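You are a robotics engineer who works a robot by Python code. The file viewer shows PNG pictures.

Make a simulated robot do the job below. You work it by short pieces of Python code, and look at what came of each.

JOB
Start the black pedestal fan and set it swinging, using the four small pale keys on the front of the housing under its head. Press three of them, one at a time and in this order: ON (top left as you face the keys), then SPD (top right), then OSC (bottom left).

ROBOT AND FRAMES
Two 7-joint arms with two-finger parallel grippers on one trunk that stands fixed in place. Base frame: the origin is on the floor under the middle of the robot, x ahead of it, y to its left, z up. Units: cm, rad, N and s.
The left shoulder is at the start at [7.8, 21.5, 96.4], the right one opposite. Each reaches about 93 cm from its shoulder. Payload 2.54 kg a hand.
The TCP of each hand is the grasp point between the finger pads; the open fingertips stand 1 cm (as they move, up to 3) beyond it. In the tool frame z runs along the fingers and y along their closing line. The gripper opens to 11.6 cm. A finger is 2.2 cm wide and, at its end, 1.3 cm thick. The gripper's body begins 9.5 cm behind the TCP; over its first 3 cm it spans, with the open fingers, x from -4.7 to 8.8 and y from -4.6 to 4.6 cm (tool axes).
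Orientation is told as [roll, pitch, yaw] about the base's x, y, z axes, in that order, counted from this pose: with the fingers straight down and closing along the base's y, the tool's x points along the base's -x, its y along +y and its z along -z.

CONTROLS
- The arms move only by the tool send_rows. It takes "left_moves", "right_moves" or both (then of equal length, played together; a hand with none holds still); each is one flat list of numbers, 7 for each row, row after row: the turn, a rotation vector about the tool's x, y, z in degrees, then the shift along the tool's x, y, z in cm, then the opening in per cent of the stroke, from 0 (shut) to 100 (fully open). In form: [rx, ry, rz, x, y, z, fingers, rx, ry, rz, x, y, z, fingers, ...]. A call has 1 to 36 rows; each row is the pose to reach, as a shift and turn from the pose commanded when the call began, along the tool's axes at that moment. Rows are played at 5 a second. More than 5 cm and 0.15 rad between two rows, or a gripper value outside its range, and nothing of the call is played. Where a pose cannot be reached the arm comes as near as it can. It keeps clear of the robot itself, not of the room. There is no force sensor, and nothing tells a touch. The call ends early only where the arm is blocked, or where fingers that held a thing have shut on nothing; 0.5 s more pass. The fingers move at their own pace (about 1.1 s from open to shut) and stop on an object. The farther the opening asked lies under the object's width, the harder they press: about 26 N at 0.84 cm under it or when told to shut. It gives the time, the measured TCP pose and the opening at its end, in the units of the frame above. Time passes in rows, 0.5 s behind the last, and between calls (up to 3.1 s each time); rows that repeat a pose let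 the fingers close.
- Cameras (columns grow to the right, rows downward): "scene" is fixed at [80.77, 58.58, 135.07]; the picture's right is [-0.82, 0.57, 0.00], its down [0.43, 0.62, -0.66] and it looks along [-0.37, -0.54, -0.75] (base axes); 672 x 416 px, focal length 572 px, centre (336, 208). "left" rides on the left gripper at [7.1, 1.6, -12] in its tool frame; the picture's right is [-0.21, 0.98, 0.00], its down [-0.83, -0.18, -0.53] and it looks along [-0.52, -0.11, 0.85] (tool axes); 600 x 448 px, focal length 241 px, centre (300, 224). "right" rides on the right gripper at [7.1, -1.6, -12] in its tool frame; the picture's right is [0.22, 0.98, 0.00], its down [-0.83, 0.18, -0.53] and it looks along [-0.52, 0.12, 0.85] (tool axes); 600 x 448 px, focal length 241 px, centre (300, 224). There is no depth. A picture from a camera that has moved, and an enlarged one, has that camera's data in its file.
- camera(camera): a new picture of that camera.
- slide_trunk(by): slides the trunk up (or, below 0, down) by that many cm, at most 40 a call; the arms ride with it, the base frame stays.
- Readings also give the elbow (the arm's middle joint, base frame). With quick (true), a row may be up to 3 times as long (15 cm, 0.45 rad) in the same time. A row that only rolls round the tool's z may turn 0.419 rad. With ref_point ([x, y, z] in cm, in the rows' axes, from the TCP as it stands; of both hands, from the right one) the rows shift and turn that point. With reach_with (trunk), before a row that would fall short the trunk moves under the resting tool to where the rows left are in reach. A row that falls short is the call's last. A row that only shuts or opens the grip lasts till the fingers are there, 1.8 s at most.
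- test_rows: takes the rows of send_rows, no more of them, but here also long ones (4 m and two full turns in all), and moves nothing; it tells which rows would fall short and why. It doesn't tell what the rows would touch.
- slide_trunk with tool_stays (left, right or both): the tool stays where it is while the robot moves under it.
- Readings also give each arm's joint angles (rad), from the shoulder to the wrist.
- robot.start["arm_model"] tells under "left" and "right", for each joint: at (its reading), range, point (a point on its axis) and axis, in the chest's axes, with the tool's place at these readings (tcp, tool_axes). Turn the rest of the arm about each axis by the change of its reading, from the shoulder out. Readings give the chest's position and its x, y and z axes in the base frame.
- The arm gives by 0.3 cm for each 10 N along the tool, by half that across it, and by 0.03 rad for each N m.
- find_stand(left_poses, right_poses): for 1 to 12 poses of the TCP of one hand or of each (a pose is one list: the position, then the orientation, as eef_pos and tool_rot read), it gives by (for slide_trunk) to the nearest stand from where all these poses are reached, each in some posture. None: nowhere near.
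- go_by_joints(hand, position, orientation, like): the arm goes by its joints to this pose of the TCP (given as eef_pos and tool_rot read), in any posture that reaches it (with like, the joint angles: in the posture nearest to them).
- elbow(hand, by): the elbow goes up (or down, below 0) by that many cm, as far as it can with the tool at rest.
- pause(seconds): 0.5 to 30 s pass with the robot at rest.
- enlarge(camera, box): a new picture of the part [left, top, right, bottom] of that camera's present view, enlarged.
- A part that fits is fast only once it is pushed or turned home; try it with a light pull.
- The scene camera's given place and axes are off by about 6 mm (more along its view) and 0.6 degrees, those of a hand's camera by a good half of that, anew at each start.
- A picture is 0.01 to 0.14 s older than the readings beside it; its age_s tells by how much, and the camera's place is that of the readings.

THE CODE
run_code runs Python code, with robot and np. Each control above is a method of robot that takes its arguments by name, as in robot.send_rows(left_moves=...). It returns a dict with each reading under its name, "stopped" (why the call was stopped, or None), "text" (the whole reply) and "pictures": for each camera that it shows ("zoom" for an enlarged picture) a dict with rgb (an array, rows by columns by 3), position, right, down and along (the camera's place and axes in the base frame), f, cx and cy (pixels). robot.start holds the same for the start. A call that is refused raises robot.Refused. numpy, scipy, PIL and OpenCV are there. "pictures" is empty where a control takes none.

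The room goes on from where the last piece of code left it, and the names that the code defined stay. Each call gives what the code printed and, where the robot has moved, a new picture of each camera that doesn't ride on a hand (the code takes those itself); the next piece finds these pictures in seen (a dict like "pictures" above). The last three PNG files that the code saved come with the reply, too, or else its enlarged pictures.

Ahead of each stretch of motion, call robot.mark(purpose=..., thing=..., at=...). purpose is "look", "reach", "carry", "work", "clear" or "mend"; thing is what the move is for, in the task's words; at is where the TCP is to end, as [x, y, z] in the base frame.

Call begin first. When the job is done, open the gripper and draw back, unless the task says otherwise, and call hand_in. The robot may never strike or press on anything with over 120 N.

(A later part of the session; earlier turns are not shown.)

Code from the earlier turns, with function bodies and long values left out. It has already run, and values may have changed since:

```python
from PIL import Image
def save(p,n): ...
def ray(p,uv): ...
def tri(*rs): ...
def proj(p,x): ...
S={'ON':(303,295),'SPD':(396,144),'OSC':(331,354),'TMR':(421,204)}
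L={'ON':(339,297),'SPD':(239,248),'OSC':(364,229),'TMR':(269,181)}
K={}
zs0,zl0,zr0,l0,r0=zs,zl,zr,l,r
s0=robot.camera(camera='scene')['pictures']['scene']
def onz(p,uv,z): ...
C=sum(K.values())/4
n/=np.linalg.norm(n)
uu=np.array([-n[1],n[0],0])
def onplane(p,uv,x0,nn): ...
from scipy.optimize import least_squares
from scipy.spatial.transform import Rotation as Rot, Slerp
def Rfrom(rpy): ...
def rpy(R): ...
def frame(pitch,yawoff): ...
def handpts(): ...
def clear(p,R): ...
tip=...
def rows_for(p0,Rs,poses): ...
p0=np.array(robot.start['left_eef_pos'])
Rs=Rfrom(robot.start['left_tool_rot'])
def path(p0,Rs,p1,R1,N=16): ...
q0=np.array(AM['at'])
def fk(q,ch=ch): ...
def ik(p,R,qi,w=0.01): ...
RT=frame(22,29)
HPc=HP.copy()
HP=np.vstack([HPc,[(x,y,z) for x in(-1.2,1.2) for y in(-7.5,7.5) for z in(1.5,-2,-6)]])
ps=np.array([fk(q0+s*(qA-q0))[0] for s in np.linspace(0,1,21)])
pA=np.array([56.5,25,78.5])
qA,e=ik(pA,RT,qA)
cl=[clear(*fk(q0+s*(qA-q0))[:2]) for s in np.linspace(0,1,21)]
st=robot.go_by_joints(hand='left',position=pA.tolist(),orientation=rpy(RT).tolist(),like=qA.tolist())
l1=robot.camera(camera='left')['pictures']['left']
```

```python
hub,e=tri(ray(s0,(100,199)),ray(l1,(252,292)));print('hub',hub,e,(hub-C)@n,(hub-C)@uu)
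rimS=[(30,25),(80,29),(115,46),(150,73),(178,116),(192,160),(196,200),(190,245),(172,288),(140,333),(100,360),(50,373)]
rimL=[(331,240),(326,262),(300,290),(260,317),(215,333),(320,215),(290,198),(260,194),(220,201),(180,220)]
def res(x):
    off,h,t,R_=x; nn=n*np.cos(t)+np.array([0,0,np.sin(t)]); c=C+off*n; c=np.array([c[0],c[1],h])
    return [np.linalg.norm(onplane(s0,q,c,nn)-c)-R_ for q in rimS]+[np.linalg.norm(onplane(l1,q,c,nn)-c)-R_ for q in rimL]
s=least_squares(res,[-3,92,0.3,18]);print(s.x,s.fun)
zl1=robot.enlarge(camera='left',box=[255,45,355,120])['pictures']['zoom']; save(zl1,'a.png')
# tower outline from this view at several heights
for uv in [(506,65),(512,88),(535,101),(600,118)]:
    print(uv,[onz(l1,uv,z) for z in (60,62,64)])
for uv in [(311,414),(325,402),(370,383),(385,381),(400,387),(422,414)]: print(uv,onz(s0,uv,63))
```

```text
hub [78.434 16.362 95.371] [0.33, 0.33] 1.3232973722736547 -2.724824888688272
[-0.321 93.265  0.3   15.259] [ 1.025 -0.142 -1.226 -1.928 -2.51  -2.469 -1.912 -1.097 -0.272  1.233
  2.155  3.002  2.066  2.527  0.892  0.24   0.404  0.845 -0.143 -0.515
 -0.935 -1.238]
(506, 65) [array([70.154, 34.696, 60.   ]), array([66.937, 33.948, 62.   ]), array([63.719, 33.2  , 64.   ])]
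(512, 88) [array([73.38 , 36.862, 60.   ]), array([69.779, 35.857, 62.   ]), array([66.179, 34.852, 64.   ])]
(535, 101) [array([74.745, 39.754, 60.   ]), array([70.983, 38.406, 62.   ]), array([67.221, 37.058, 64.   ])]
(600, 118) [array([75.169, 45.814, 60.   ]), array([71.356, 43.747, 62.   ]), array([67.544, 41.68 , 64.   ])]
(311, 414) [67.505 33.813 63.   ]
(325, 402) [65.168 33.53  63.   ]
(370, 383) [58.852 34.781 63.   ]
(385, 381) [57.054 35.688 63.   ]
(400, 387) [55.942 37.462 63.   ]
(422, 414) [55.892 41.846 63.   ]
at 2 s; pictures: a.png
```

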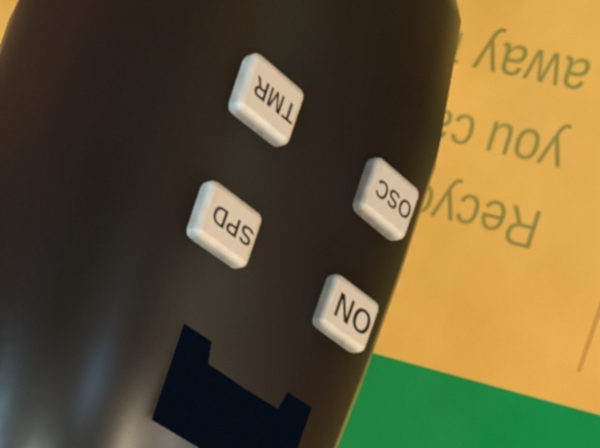

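```python
L1={'ON':(352,314),'SPD':(232,225),'OSC':(393,199),'TMR':(274,100)}
K1={}
for k in S:
    K1[k],e=tri(ray(zs0,S[k]),ray(zl0,L[k]),ray(zl1,L1[k])); print(k,K1[k],e,tri(ray(zl0,L[k]),ray(zl1,L1[k])))
HP=HPc
def bez(P,N,R,g0=0,g1=0,gf=0.6):
    out=[]
    for i in range(1,N+1):
        t=i/N;s=t*t*(3-2*t)
        out.append(((1-s)**3*P[0]+3*(1-s)**2*s*P[1]+3*(1-s)*s*s*P[2]+s**3*P[3],R,g0+(g1-g0)*min(1,t/gf)))
    return out
pB=K1['ON']-RT@np.array([0,-1.0,2.5])+2.0*n-1.5*RT[:,2]
PP=bez([pA,pA+(pB-pA)*0.33+np.array([0,-1,-0.5]),pB+np.array([-5,1.3,3.5]),pB],12,RT,100,0,0.55)
print(pB,[tuple(map(float,clear(p,R))) for p,R,g in PP])
rows=rows_for(pA,RT,PP)
t=robot.test_rows(left_moves=rows)['text'];print(t)
if 'every row' in t:
    robot.mark(purpose='reach',thing='ON key of the black pedestal fan',at=pB.tolist())
    st=robot.send_rows(left_moves=rows);print(st['text']);pc=pB.copy()
    l2=robot.camera(camera='left')['pictures']['left'];Image.fromarray(l2['rgb']).resize((1200,896),Image.LANCZOS).save('l.png')
    zs2=robot.enlarge(camera='scene',box=[130,290,280,383])['pictures']['zoom']; save(zs2,'zs.png')
    print({k:proj(l2,K1[k]) for k in K})
```

```text
ON [78.591 14.81  64.199] [0.1, 0.26, 0.17] (array([78.838, 14.64 , 64.092]), [0.21, 0.21])
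SPD [75.446 12.553 64.149] [0.11, 0.25, 0.15] (array([75.737, 12.322, 64.006]), [0.19, 0.19])
OSC [78.585 14.799 61.419] [0.06, 0.25, 0.19] (array([78.792, 14.666, 61.308]), [0.21, 0.21])
TMR [75.432 12.533 61.383] [0.07, 0.23, 0.17] (array([75.741, 12.312, 61.195]), [0.19, 0.19])
[74.254 18.878 65.179] [(9.6, 9.6), (8.8, 8.9), (7.9, 8.0), (7.3, 7.1), (6.8, 6.3), (6.2, 5.7), (5.9, 5.0), (5.4, 4.0), (5.1, 3.3), (4.8, 3.0), (4.6, 2.8), (4.5, 2.7)]
every row is in reach
t: 5.2
left_eef_pos: [74.3, 18.83, 65.08]
left_tool_rot: [-0.949, -0.873, 0.621]
left_width: 0.01
left_joint angles: [0.489, 0.616, -0.545, 1.541, 0.806, -0.499, 0.541]
left_elbow: [23.49, 40.94, 71.64]
right_eef_pos: [47.23, -9.11, 84.0]
right_tool_rot: [0.0, 0.0, -0.002]
right_width: 11.59
right_joint angles: [1.958, 0.641, -1.709, 1.922, -1.246, 1.557, -1.883]
right_elbow: [35.15, -40.96, 107.46]
left joints allow a turn about the tool's z of: [6.283, -3.491]
trunk travel left (down, up): [-20.1, 8.8]
chest position: [4.9, -0.0, 96.37]
chest axes: [[1.0, 0.0, 0.0001], [0.0, 1.0, 0.0], [-0.0001, 0.0, 1.0]]
{'ON': array([272.257, 185.987]), 'SPD': array([226.436, 169.632]), 'OSC': array([283.825, 151.894]), 'TMR': array([238.408, 130.083])}
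at 5 s; pictures: scene, l.png, zs.png
```

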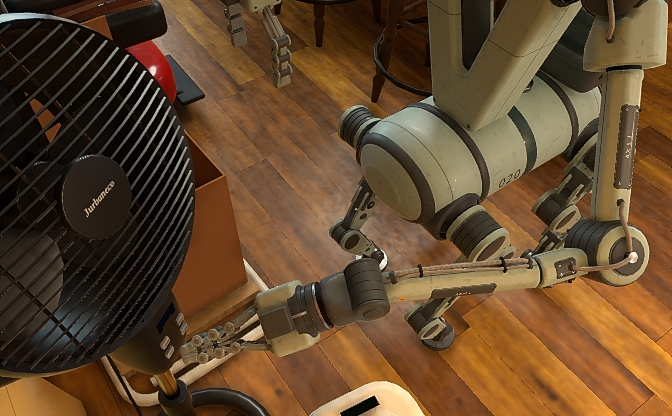

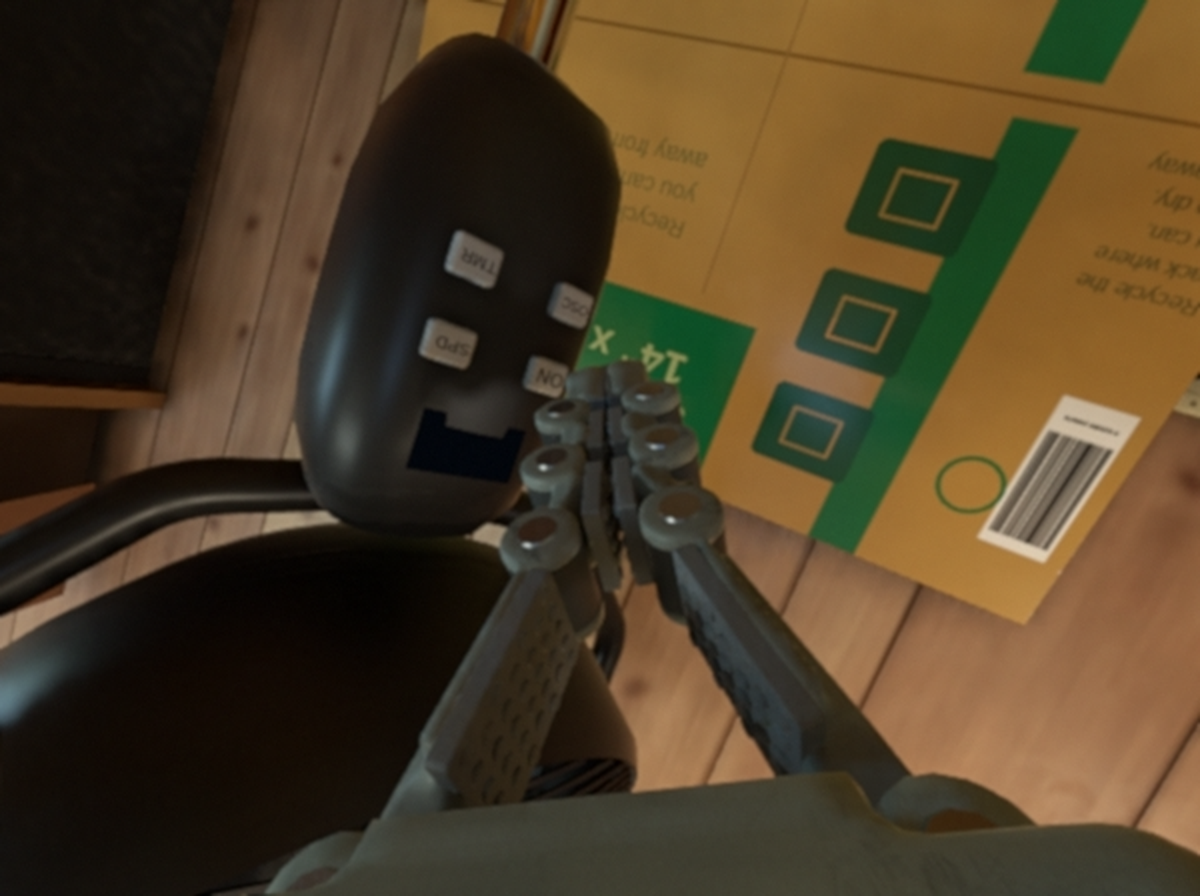

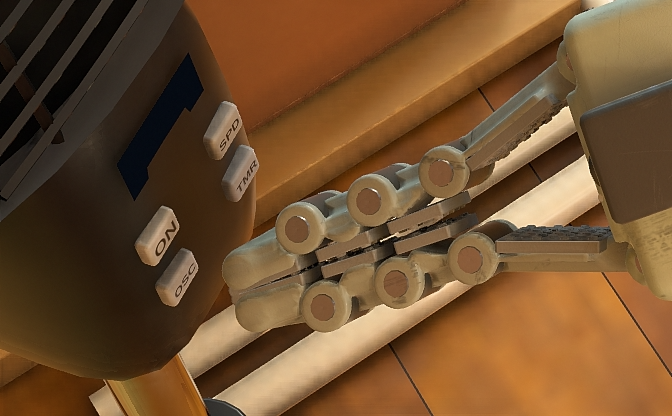

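```python
from PIL import ImageDraw
zl2=robot.enlarge(camera='left',box=[210,110,350,215])['pictures']['zoom']
zs2=robot.enlarge(camera='scene',box=[150,308,254,372])['pictures']['zoom']
pm=np.array(st['left_eef_pos']);Rm=Rfrom(st['left_tool_rot']);pm2,Rm2=pm,Rm
def overlay(p,name,pts,sc=2):
    im=Image.fromarray(p['rgb']).resize((p['rgb'].shape[1]*sc,p['rgb'].shape[0]*sc),Image.LANCZOS);d=ImageDraw.Draw(im)
    for x,c in pts:
        u=proj(p,x)*sc;d.ellipse([u[0]-3,u[1]-3,u[0]+3,u[1]+3],fill=c)
    im.save(name)
pts=[(pm+Rm@np.array([x,y,z]),c) for x in(-1.1,1.1) for y in(-1.3,0,1.3) for z,c in((0,'red'),(1,'lime'),(2,'cyan'))]+[(K1[k],'yellow') for k in K1]
overlay(zl2,'a.png',pts);overlay(zs2,'b.png',pts)
r2=robot.camera(camera='right')['pictures']['right'];print(proj(r2,pm))
zr2=robot.enlarge(camera='right',box=[350,275,450,350])['pictures']['zoom'];overlay(zr2,'c.png',pts)
```

```text
[409.721 310.46 ]
at 5 s; pictures: a.png, b.png, c.png
```

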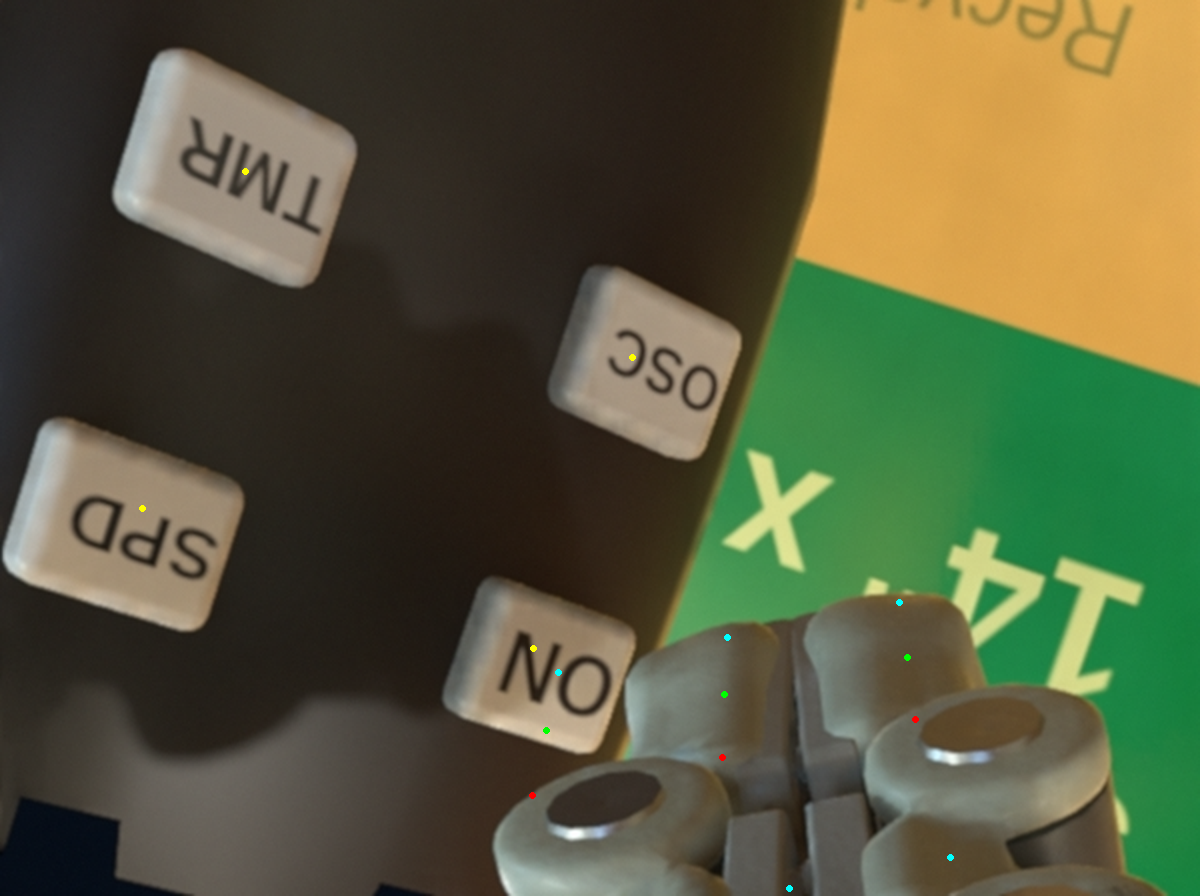

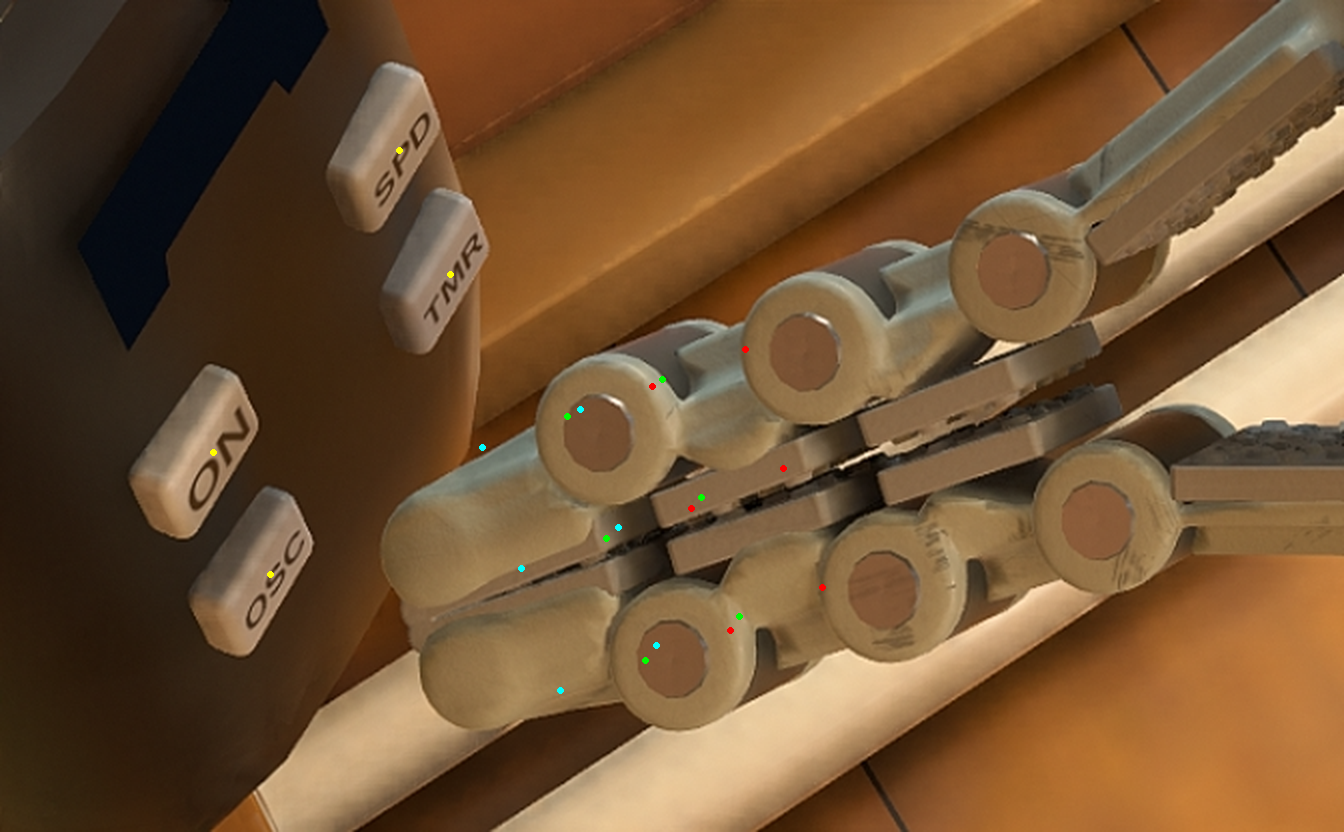

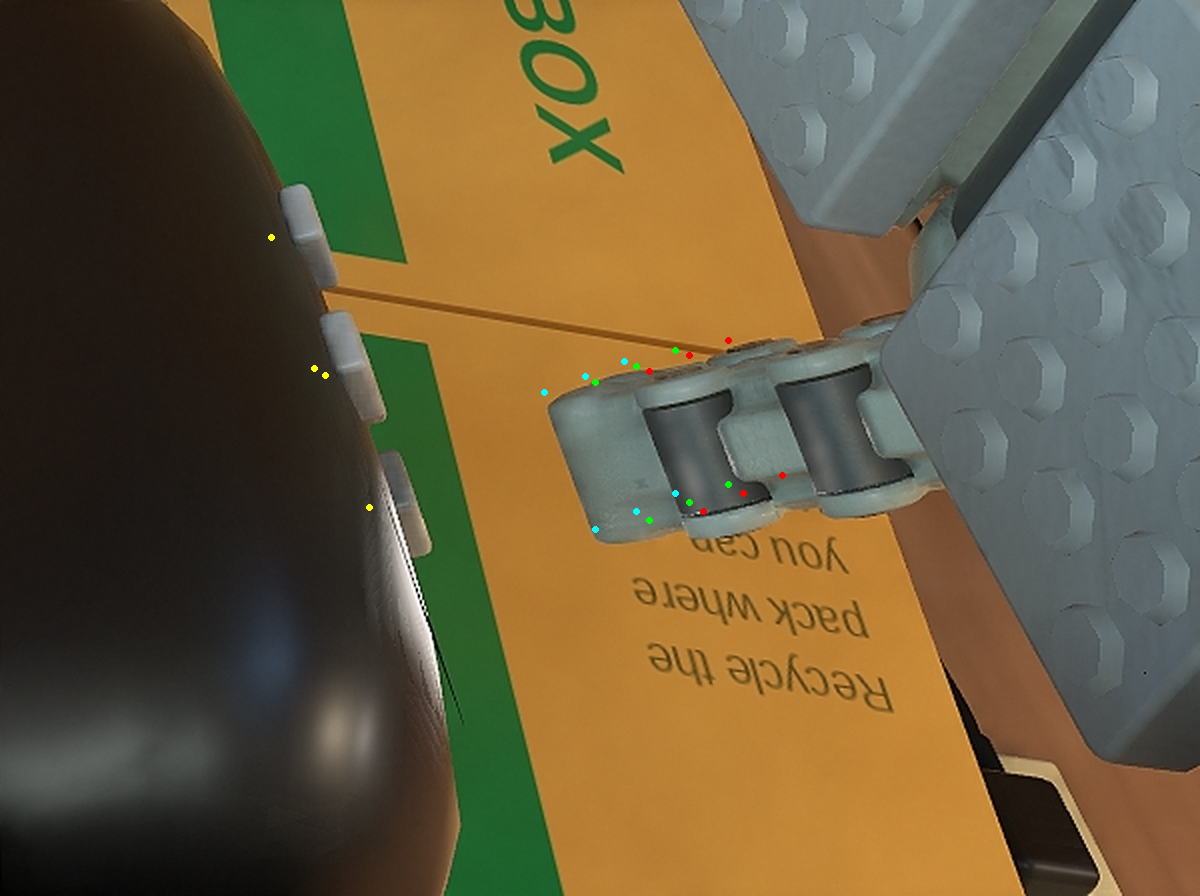

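```python
def corr(p,x,mount):
    A=np.c_[p['right'],p['down'],p['along']];U,_,V=np.linalg.svd(A);A=U@V
    B=A@Rot.from_rotvec(x[3:6]).as_matrix()
    q=dict(p);q['position']=p['position']+A@x[:3];q['right'],q['down'],q['along']=B.T;return q
def keys(x):
    c=x[:3];nn=np.array([np.cos(x[3]),np.sin(x[3]),0]);u=np.array([-nn[1],nn[0],0]);v=np.array([0,0,1.])
    return {'ON':c-u*x[4]+v*x[5],'SPD':c+u*x[4]+v*x[5],'OSC':c-u*x[4]-v*x[5],'TMR':c+u*x[4]-v*x[5]},nn,u
h=lambda d:{k:np.array(v)/2 for k,v in d.items()}
OB=[('s',zs0,S),('s',zs2,h({'ON':(219,457),'SPD':(403,158),'OSC':(274,578),'TMR':(453,278)})),('l',zl0,L),('l',zl1,L1),
    ('l',zl2,h({'TMR':(252,177),'OSC':(662,371),'SPD':(143,537),'ON':(557,676)})),('r',zr2,h({'TMR':(322,235),'SPD':(369,366),'ON':(416,503)}))]
FD=[('s',zs2,-1,-1,0,(597,433)),('s',zs2,-1,-1,1,(804,352)),('s',zs2,-1,-1,2,(1011,272)),('s',zs2,-1,1,0,(671,687)),('s',zs2,-1,1,1,(882,590)),('s',zs2,-1,1,2,(1096,521)),
    ('l',zl2,1,-1,0,(604,802)),('l',zl2,1,1,0,(982,728)),('l',l2,1,-1,1,(551,462)),('l',l2,1,1,1,(659,440)),('l',l2,1,-1,2,(538,530)),('l',l2,1,1,2,(679,508))]
ix={'s':slice(0,6),'l':slice(6,12),'r':slice(12,18)}
def err(p,X,uv): return (proj(p,X)-uv)/p['f']*((X-p['position'])@p['along'])
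def res(x):
    r=[];KK,nn,u=keys(x[18:24])
    for c,p,o in OB:
        q=corr(p,x[ix[c]],0);sg=0.15 if (p is zl0 or p is zl1) else 0.04
        for k in o:r+=list(err(q,KK[k],np.array(o[k]))/sg)
    for c,p,sx,sy,i,uv in FD:
        X=pm2+Rm2@np.array([sx*x[24],sy*x[25+i],x[28+i]]);r+=list(err(corr(p,x[ix[c]],0),X,np.array(uv)/2)/0.04)
    for i,uv in ((0,(712,452)),(1,(850,428))):
        X=pm2+Rm2@np.array([0,-x[25+i],x[28+i]]);r+=list(err(corr(zr2,x[ix['r']],0),X,np.array(uv)/2)/0.1)
    r+=list(x[0:6]/np.array([.6,.6,1,.01,.01,.01]))+list(x[6:18]/np.array([.35,.35,.5,.006,.006,.006]*2))+[(x[24]-1.25)/0.15]
    return np.array(r)
x0=np.r_[np.zeros(18),C,np.arctan2(n[1],n[0]),1.93,1.38,1.25,1.4,1.3,1.4,1,-1.4,-3.8]
s=least_squares(res,x0);X=s.x;print(X[:18].reshape(3,6),X[18:24],X[24:],np.abs(s.fun).max(),np.sqrt(np.mean(s.fun**2)))
K2,n2,u2=keys(X[18:24]);print(K2,n2)
qs=corr(zs2,X[ix['s']],0)
for uv in [(382,550),(390,520),(410,497),(390,585),(415,608),(420,670),(440,715),(480,728),(402,620)]:
    print(uv,[Rm2.T@(onplane(qs,np.array(uv)/2,pm2+Rm2[:,0]*xx,Rm2[:,0])-pm2) for xx in(-0.95,)])
qr=corr(zr2,X[ix['r']],0)
for uv in [(548,410),(570,472),(592,535)]:
    w=onplane(qr,np.array(uv)/2,pm2-Rm2[:,1]*1.1,Rm2[:,1]);print(Rm2.T@(w-pm2),(w-K2['ON'])@n2,(w-K2['ON'])@u2,(w-K2['ON'])[2])
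print(Rm2.T@-n2)
```

```text
[[ 0.304 -0.488  0.441 -0.003  0.004  0.004]
 [-0.545 -0.204  0.409  0.002  0.005  0.001]
 [-0.254 -0.14   0.106  0.002 -0.002  0.002]] [76.282 13.799 62.938  2.181  1.918  1.365] [ 1.271  1.275  1.253  1.316 -0.07  -2.57  -4.963] 3.752389202016314 0.7070604332596373
{'ON': array([77.853, 14.898, 64.302]), 'SPD': array([74.71 , 12.7  , 64.302]), 'OSC': array([77.853, 14.898, 61.573]), 'TMR': array([74.71 , 12.7  , 61.573])} [-0.573  0.82   0.   ]
(382, 550) [array([-0.95 , -0.852,  2.715])]
(390, 520) [array([-0.95 , -1.112,  2.527])]
(410, 497) [array([-0.95 , -1.263,  2.235])]
(390, 585) [array([-0.95 , -0.49 ,  2.751])]
(415, 608) [array([-0.95 , -0.184,  2.564])]
(420, 670) [array([-0.95 ,  0.426,  2.724])]
(440, 715) [array([-0.95 ,  0.923,  2.666])]
(480, 728) [array([-0.95 ,  1.183,  2.287])]
(402, 620) [array([-0.95 , -0.114,  2.743])]
[ 1.131 -1.1    2.544] 2.5469977421942867 0.9055624952169312 -0.4669147660852673
[ 0.124 -1.1    2.571] 2.5322602846668407 0.24631752781885077 0.29469516050254185
[-0.885 -1.1    2.605] 2.5122597415385894 -0.4171312977685108 1.0553305143616
[ 0.007 -0.589  0.808]
at 5 s; pictures: none, as the robot has not moved
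```

```python
TIP=np.array([0,-1.03,2.66])
def tippos(st): return np.array(st['left_eef_pos'])+Rfrom(st['left_tool_rot'])@TIP
def rel(x,k): return np.array([(x-K2[k])@u2,(x-K2[k])[2],(x-K2[k])@n2])
print(rel(tippos(st),'ON'))
off=pc-tippos(st)   # commanded TCP minus real tip
def at(k,gap,du=0,dv=0): return K2[k]+gap*n2+du*u2+np.array([0,0,dv])+off
def go(ps,g=0):
    global pc,st
    gs=g if hasattr(g,'__len__') else [g]*len(ps)
    st=robot.send_rows(left_moves=rows_for(pc,RT,[(p,RT,gg) for p,gg in zip(ps,gs)]));pc=np.array(ps[-1]);print(st['stopped'],st['t'],st['left_eef_pos'],st['left_tool_rot'],st['left_width'])
def views():
    a=robot.enlarge(camera='left',box=[210,110,390,245])['pictures']['zoom']
    b=robot.enlarge(camera='scene',box=[130,298,234,362])['pictures']['zoom']
    c=robot.enlarge(camera='right',box=[350,275,450,350])['pictures']['zoom']
    overlay(a,'a.png',[]);overlay(b,'b.png',[(K2[k]+(K1[k]-K2[k]),'yellow') for k in K2]);overlay(c,'c.png',[]);return a,b,c
robot.mark(purpose='work',thing='ON key of the black pedestal fan',at=at('ON',-0.3,0,0.05).tolist())
go([at('ON',1.9,0.1,0.15)]+[at('ON',g,0,0.05) for g in (1.1,0.5,0.15,-0.1,-0.3)])
print(rel(tippos(st),'ON'));V1=views()
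```

```text
[0.083 0.32  2.503]
None 6.7 [75.92, 16.69, 64.9] [-0.948, -0.873, 0.621] 0.01
[-0.02   0.138 -0.179]
at 7 s; pictures: scene, a.png, b.png, c.png
```

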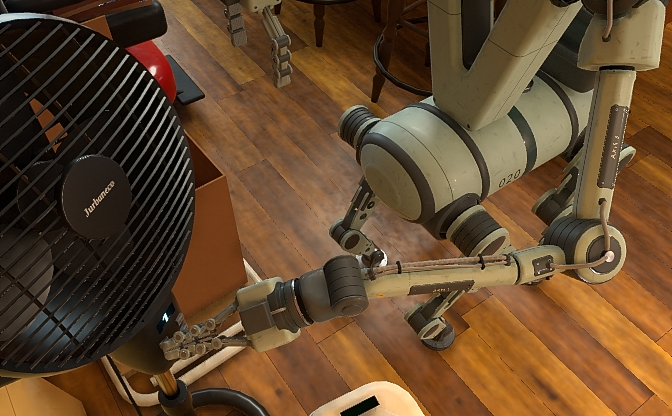

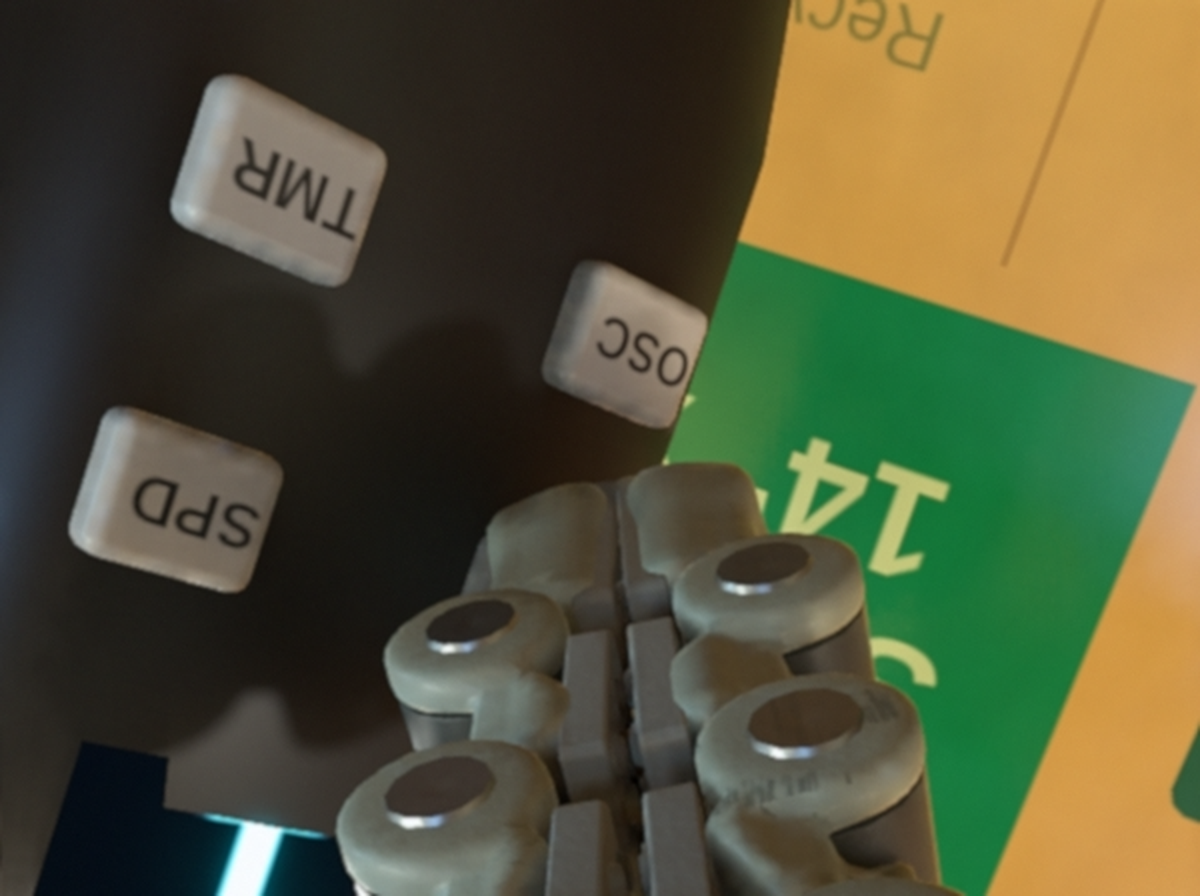

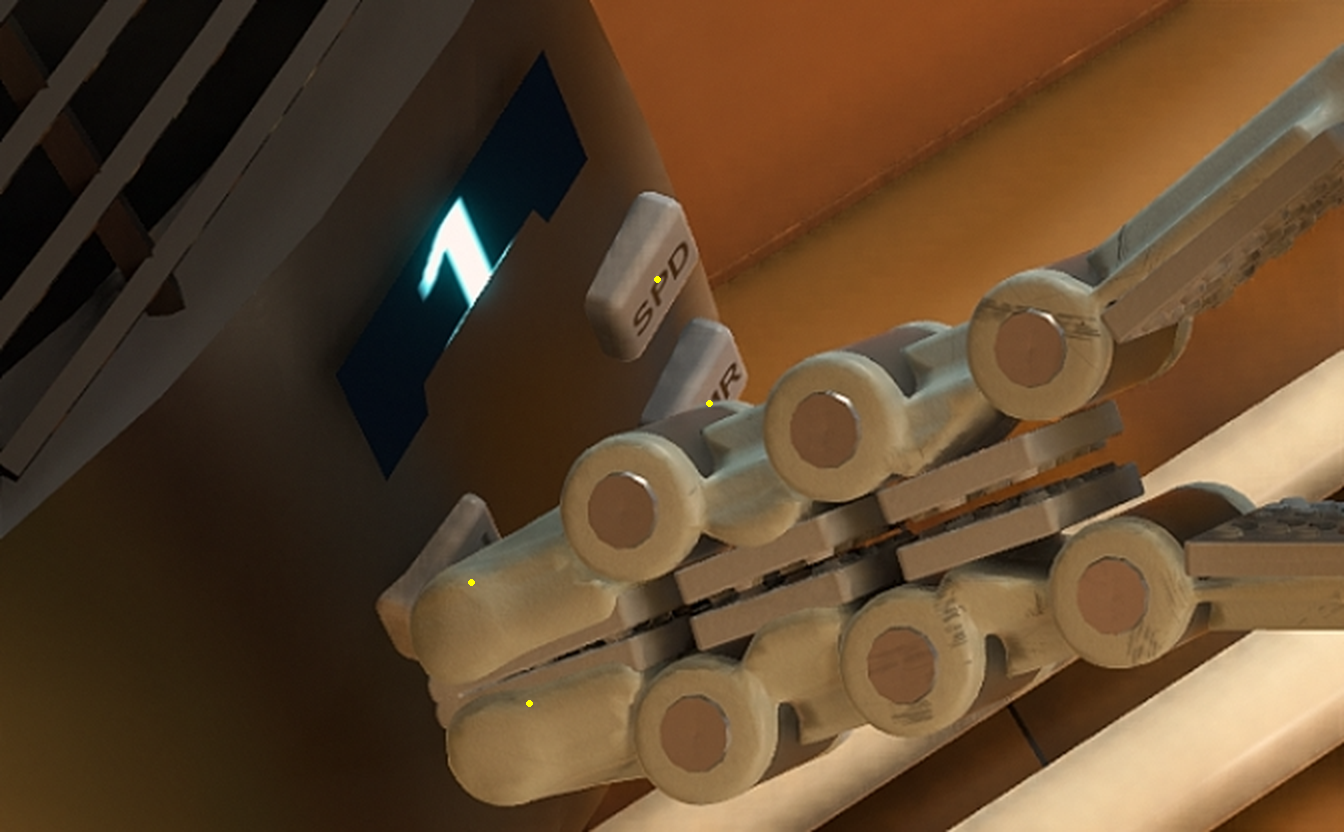

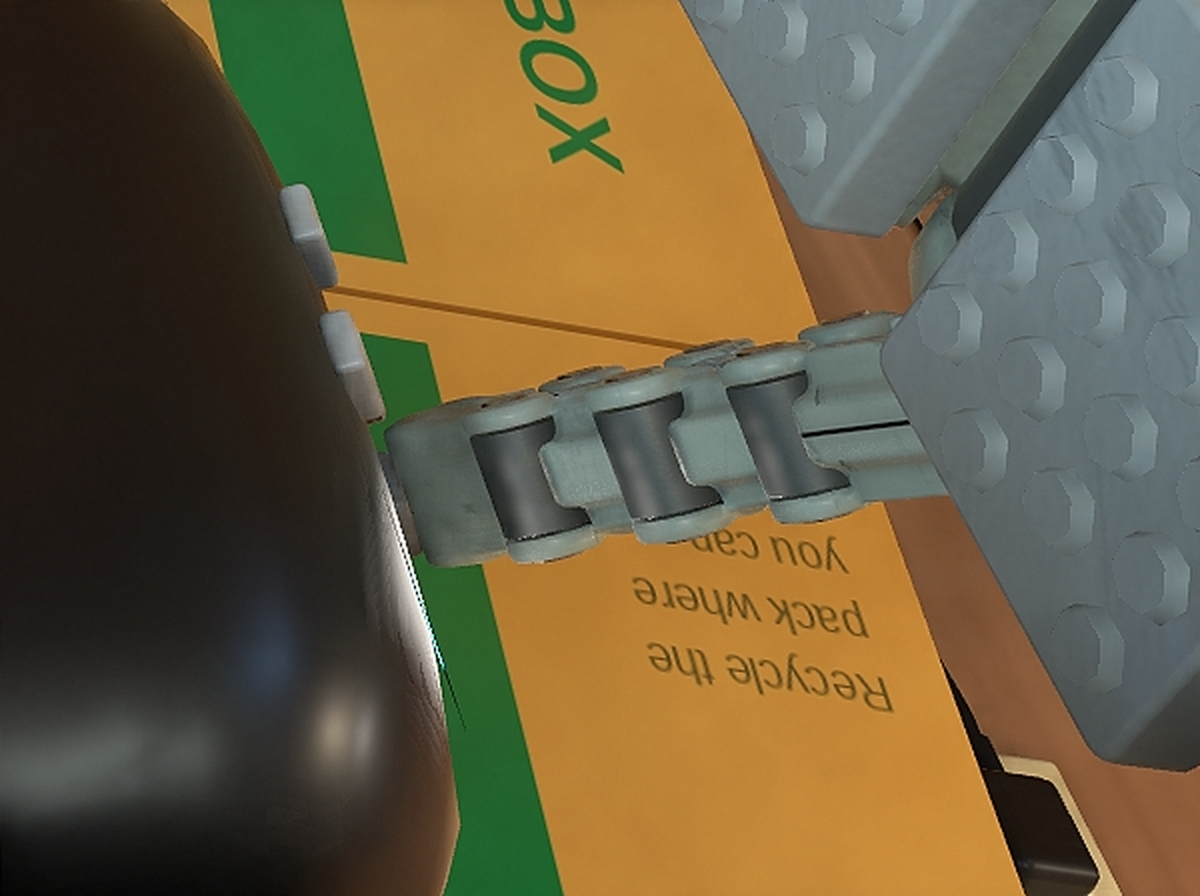

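```python
def hop(a,b,dv=0.05):
    m=lambda f,g:(1-f)*at(a,g,0,0.05)+f*at(b,g,0,dv)
    return [m(0,0.3),m(0.04,1.1),m(0.25,1.6),m(0.6,1.7),m(0.9,1.5),m(1,1.0),m(1,0.5),m(1,0.15),m(1,-0.1),m(1,-0.3)]
ps=hop('ON','SPD')
robot.mark(purpose='work',thing='SPD key of the black pedestal fan',at=ps[-1].tolist())
go(ps);print(rel(tippos(st),'SPD'),st['left_elbow']);V2=views()
```

```text
None 9.0 [72.78, 14.56, 64.9] [-0.948, -0.873, 0.621] 0.01
[-0.062  0.138 -0.125] [22.33, 37.9, 69.15]
at 9 s; pictures: scene, a.png, b.png, c.png
```

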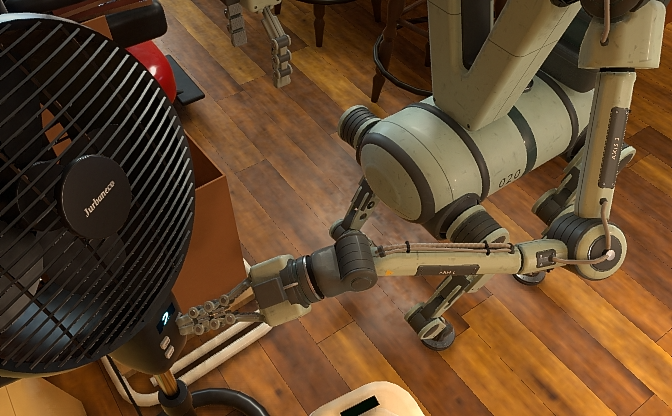

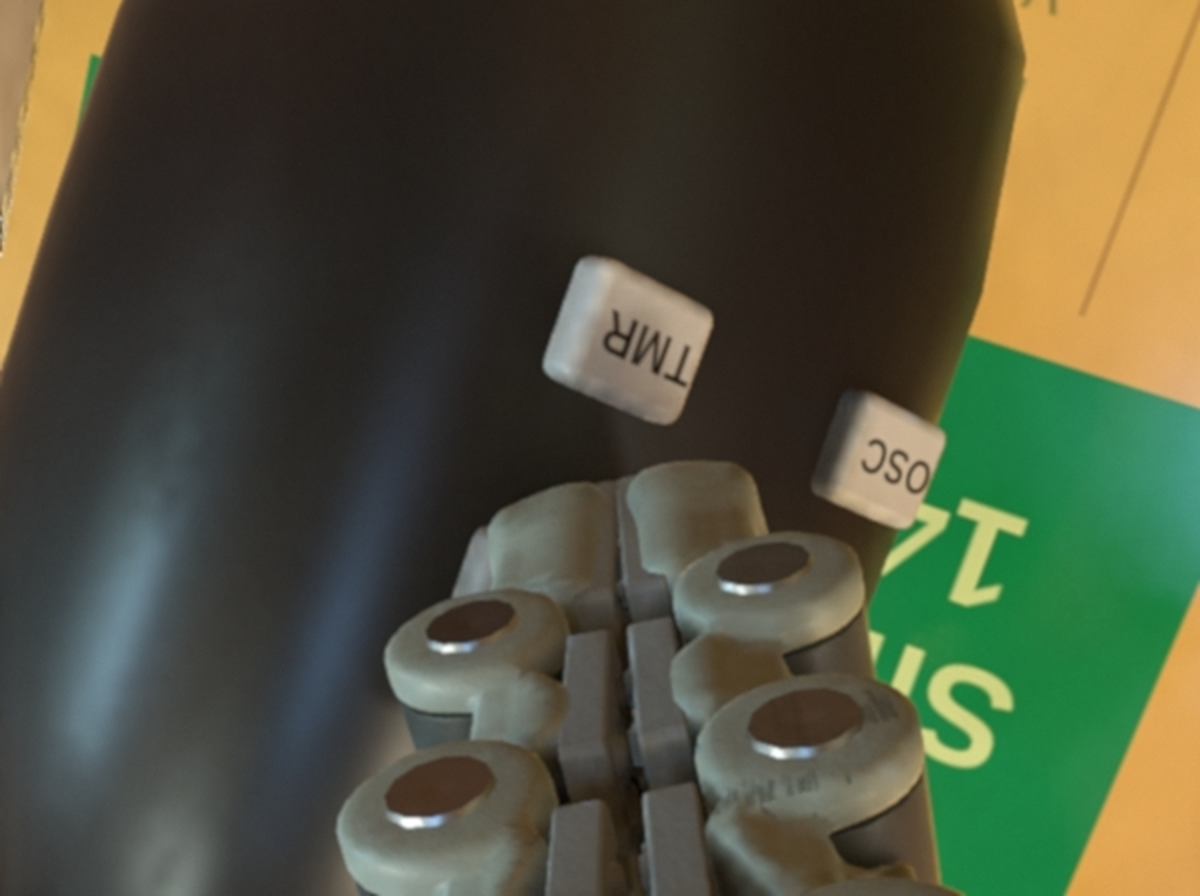

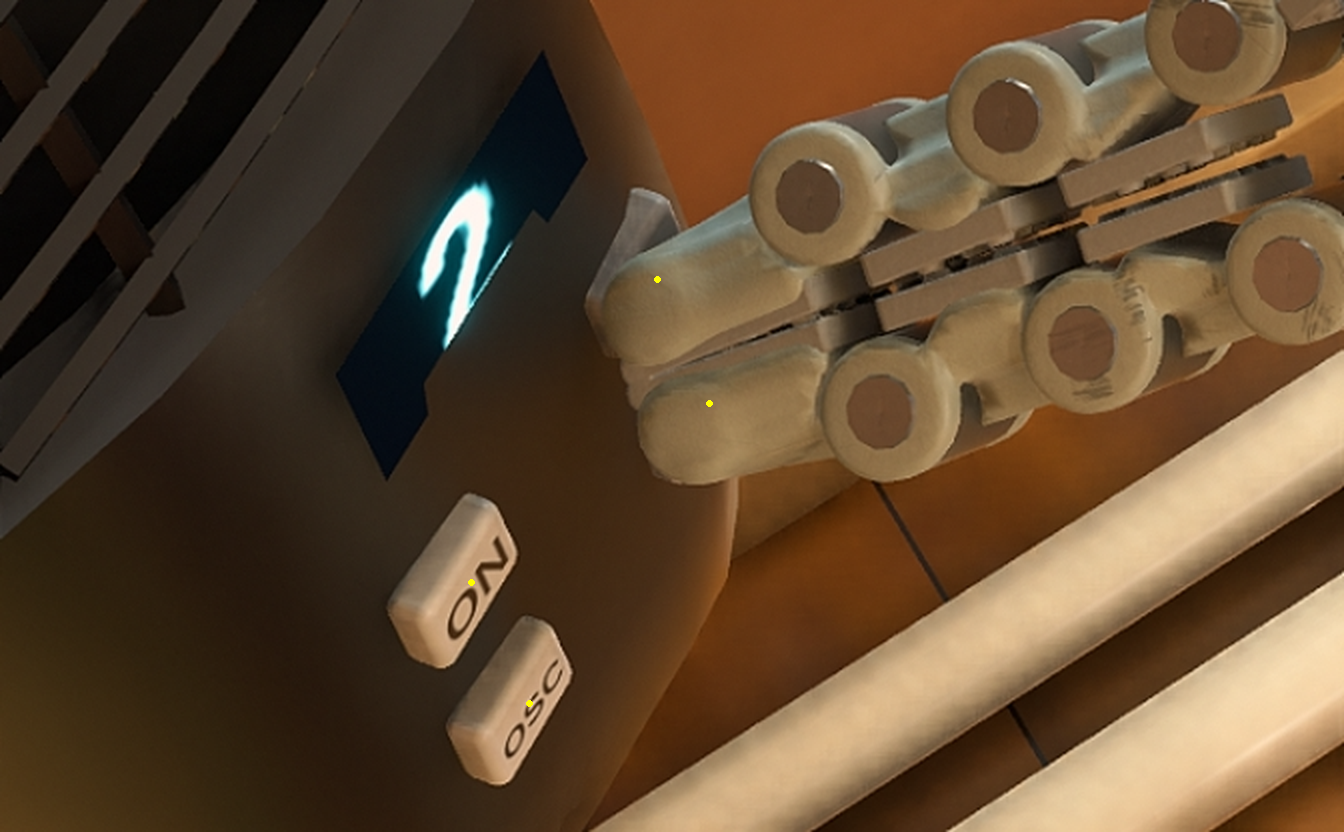

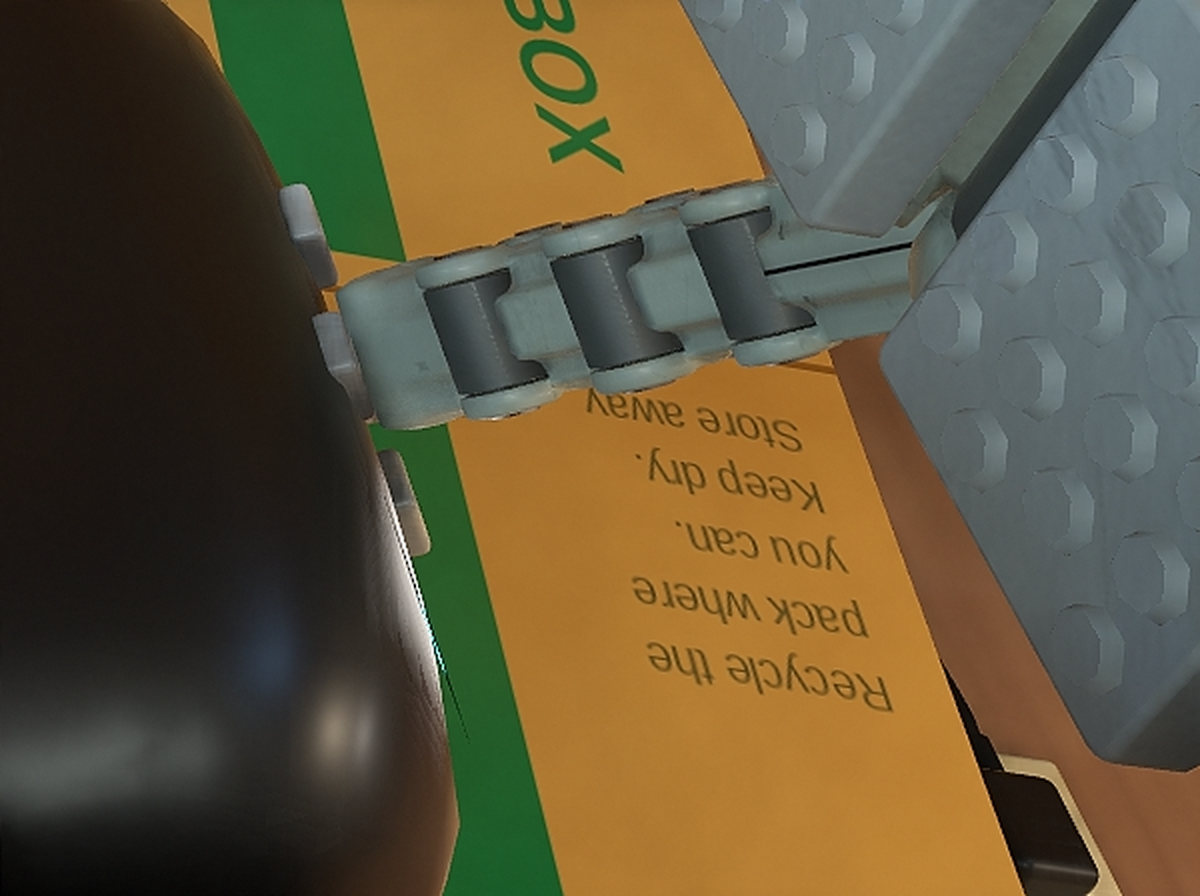

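```python
ps=hop('SPD','OSC',-0.12)
cl=[float(clear(p,RT)[0]) for p in ps];print(cl)
t=robot.test_rows(left_moves=rows_for(pc,RT,[(p,RT,0) for p in ps]))['text'];print(t)
if min(cl)>2 and 'every row' in t:
    robot.mark(purpose='work',thing='OSC key of the black pedestal fan',at=ps[-1].tolist())
    go(ps);print(rel(tippos(st),'OSC'),st['left_elbow']);V3=views()
```

```text
[7.3, 6.7, 5.6, 4.2, 3.2, 3.2, 3.4, 3.6, 3.8, 3.9]
every row is in reach
None 13.2 [75.9, 16.77, 61.93] [-0.948, -0.873, 0.62] 0.01
[-0.047 -0.102 -0.102] [24.61, 38.37, 70.56]
at 13 s; pictures: scene, a.png, b.png, c.png
```

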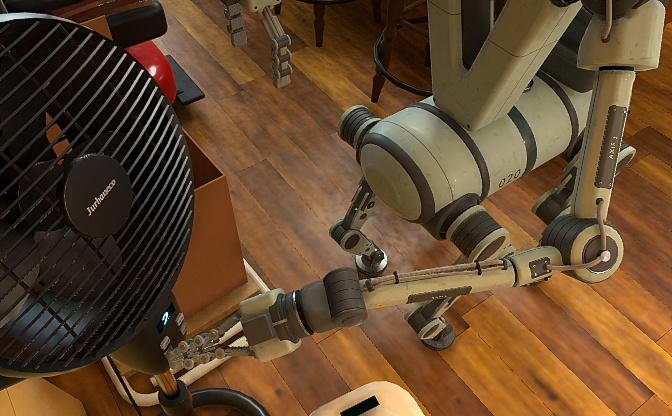

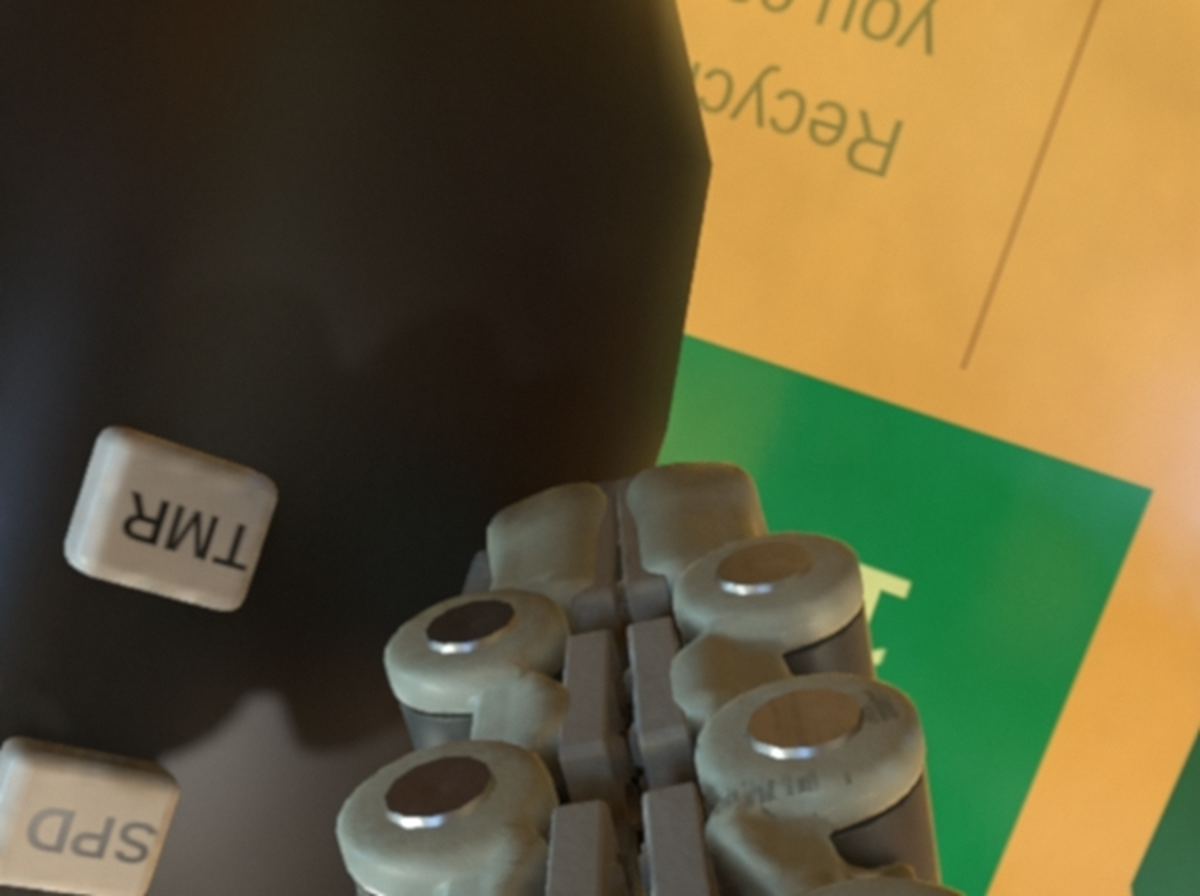

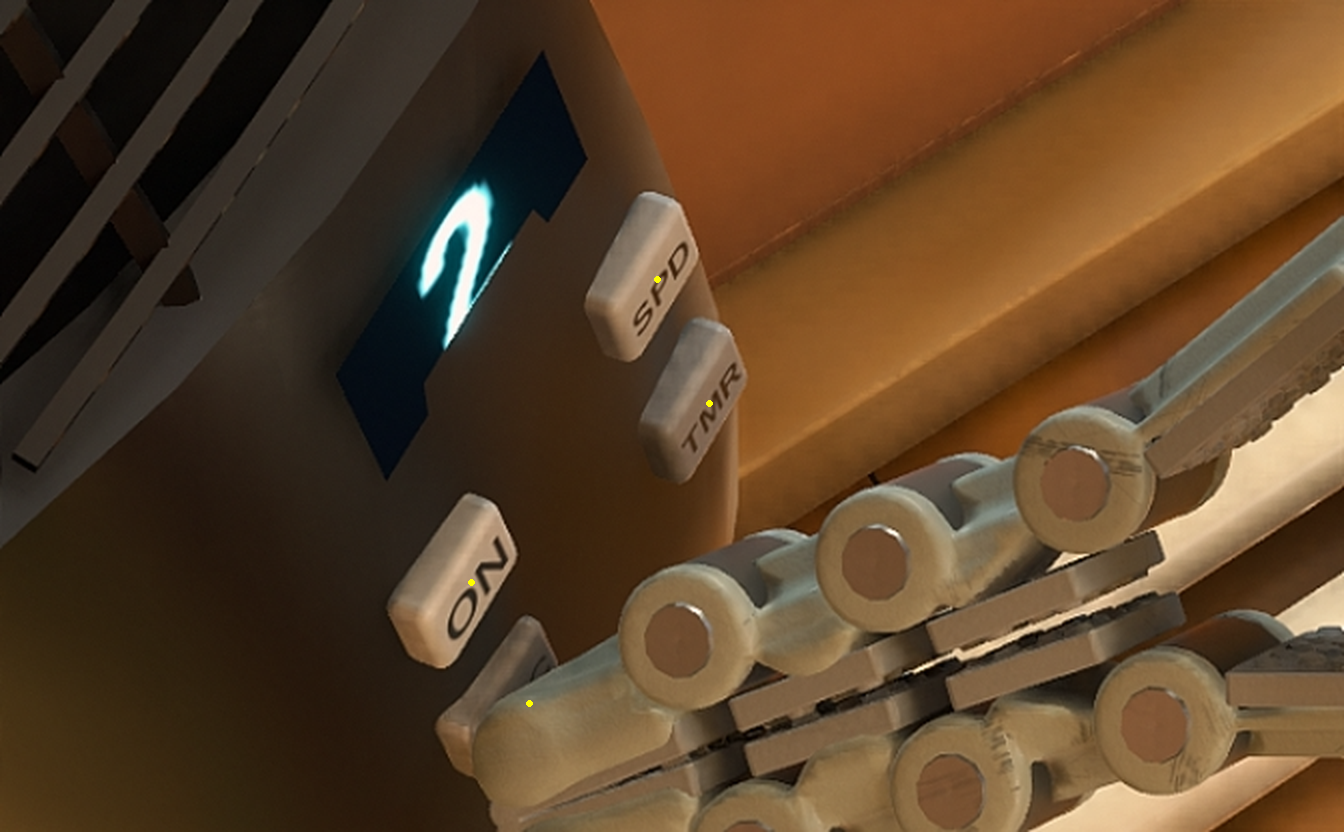

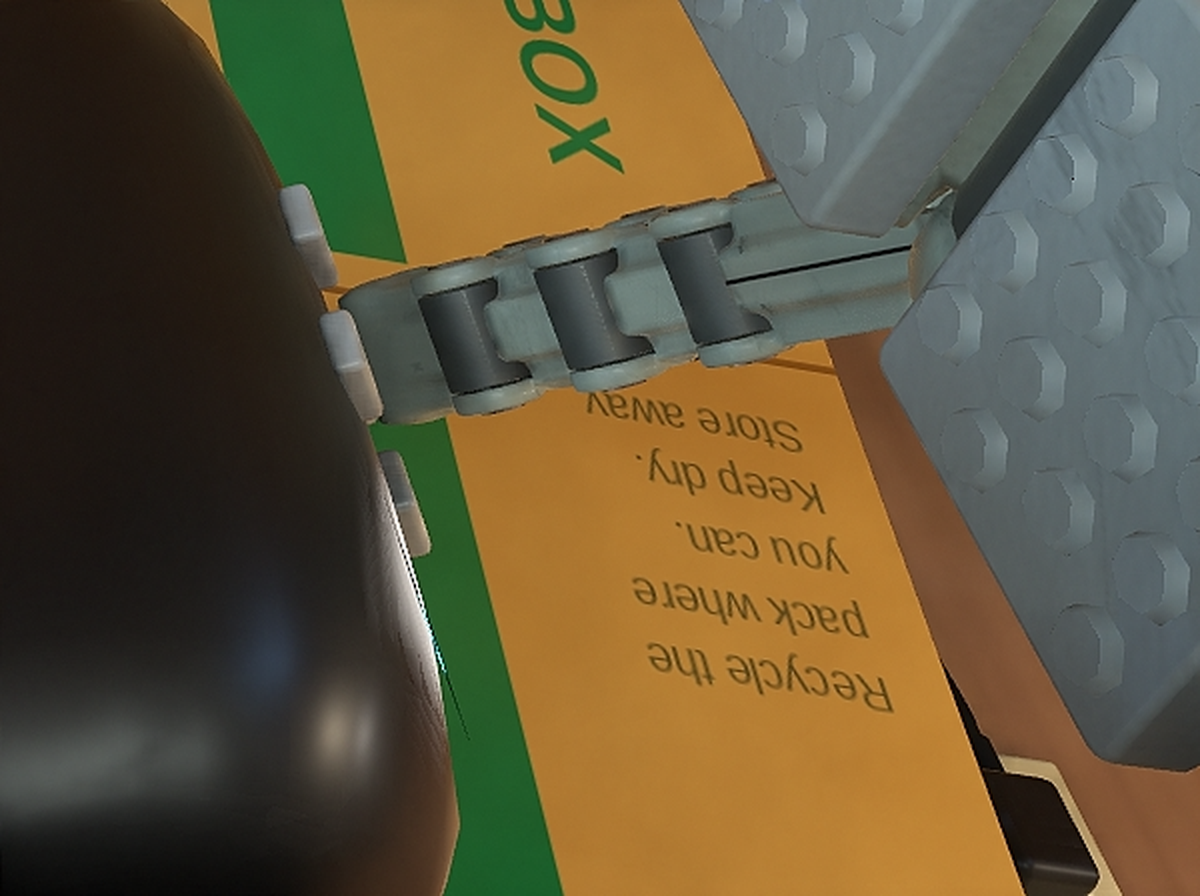

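```python
pE=np.array([55,23,75.])
PP=bez([pc,pc+3*n2-2*RT[:,2]+np.array([0,0,0.8]),pE+np.array([6,-1.5,-4]),pE],13,RT)
ps=[p for p,_,_ in PP];gs=[0,0,0,0,0,0,15,30,48,66,84,100,100]
cl=[tuple(map(float,clear(p,RT))) for p in ps];print(cl,[rel(p-off,'OSC') for p in ps[:7]])
t=robot.test_rows(left_moves=rows_for(pc,RT,[(p,RT,g) for p,g in zip(ps,gs)]))['text'];print(t)
if np.min(cl)>2 and 'every row' in t:
    robot.mark(purpose='clear',thing='black pedestal fan',at=pE.tolist())
    go(ps,gs)
    l3=robot.camera(camera='left')['pictures']['left'];save(l3,'l.png')
```

```text
[(3.8, 3.5), (3.8, 3.7), (3.7, 4.0), (3.9, 4.5), (4.3, 5.2), (4.7, 6.3), (5.3, 7.8), (6.2, 8.6), (7.0, 9.4), (7.8, 10.3), (8.7, 11.0), (9.4, 11.5), (9.7, 11.7)] [array([ 0.053, -0.037, -0.064]), array([0.264, 0.246, 0.621]), array([0.758, 0.808, 1.737]), array([1.644, 1.723, 3.257]), array([2.957, 3.003, 5.116]), array([4.637, 4.588, 7.203]), array([6.535, 6.349, 9.372])]
every row is in reach
None 18.2 [55.08, 22.9, 75.11] [-0.938, -0.88, 0.616] 11.61
at 18 s; pictures: scene, l.png
```

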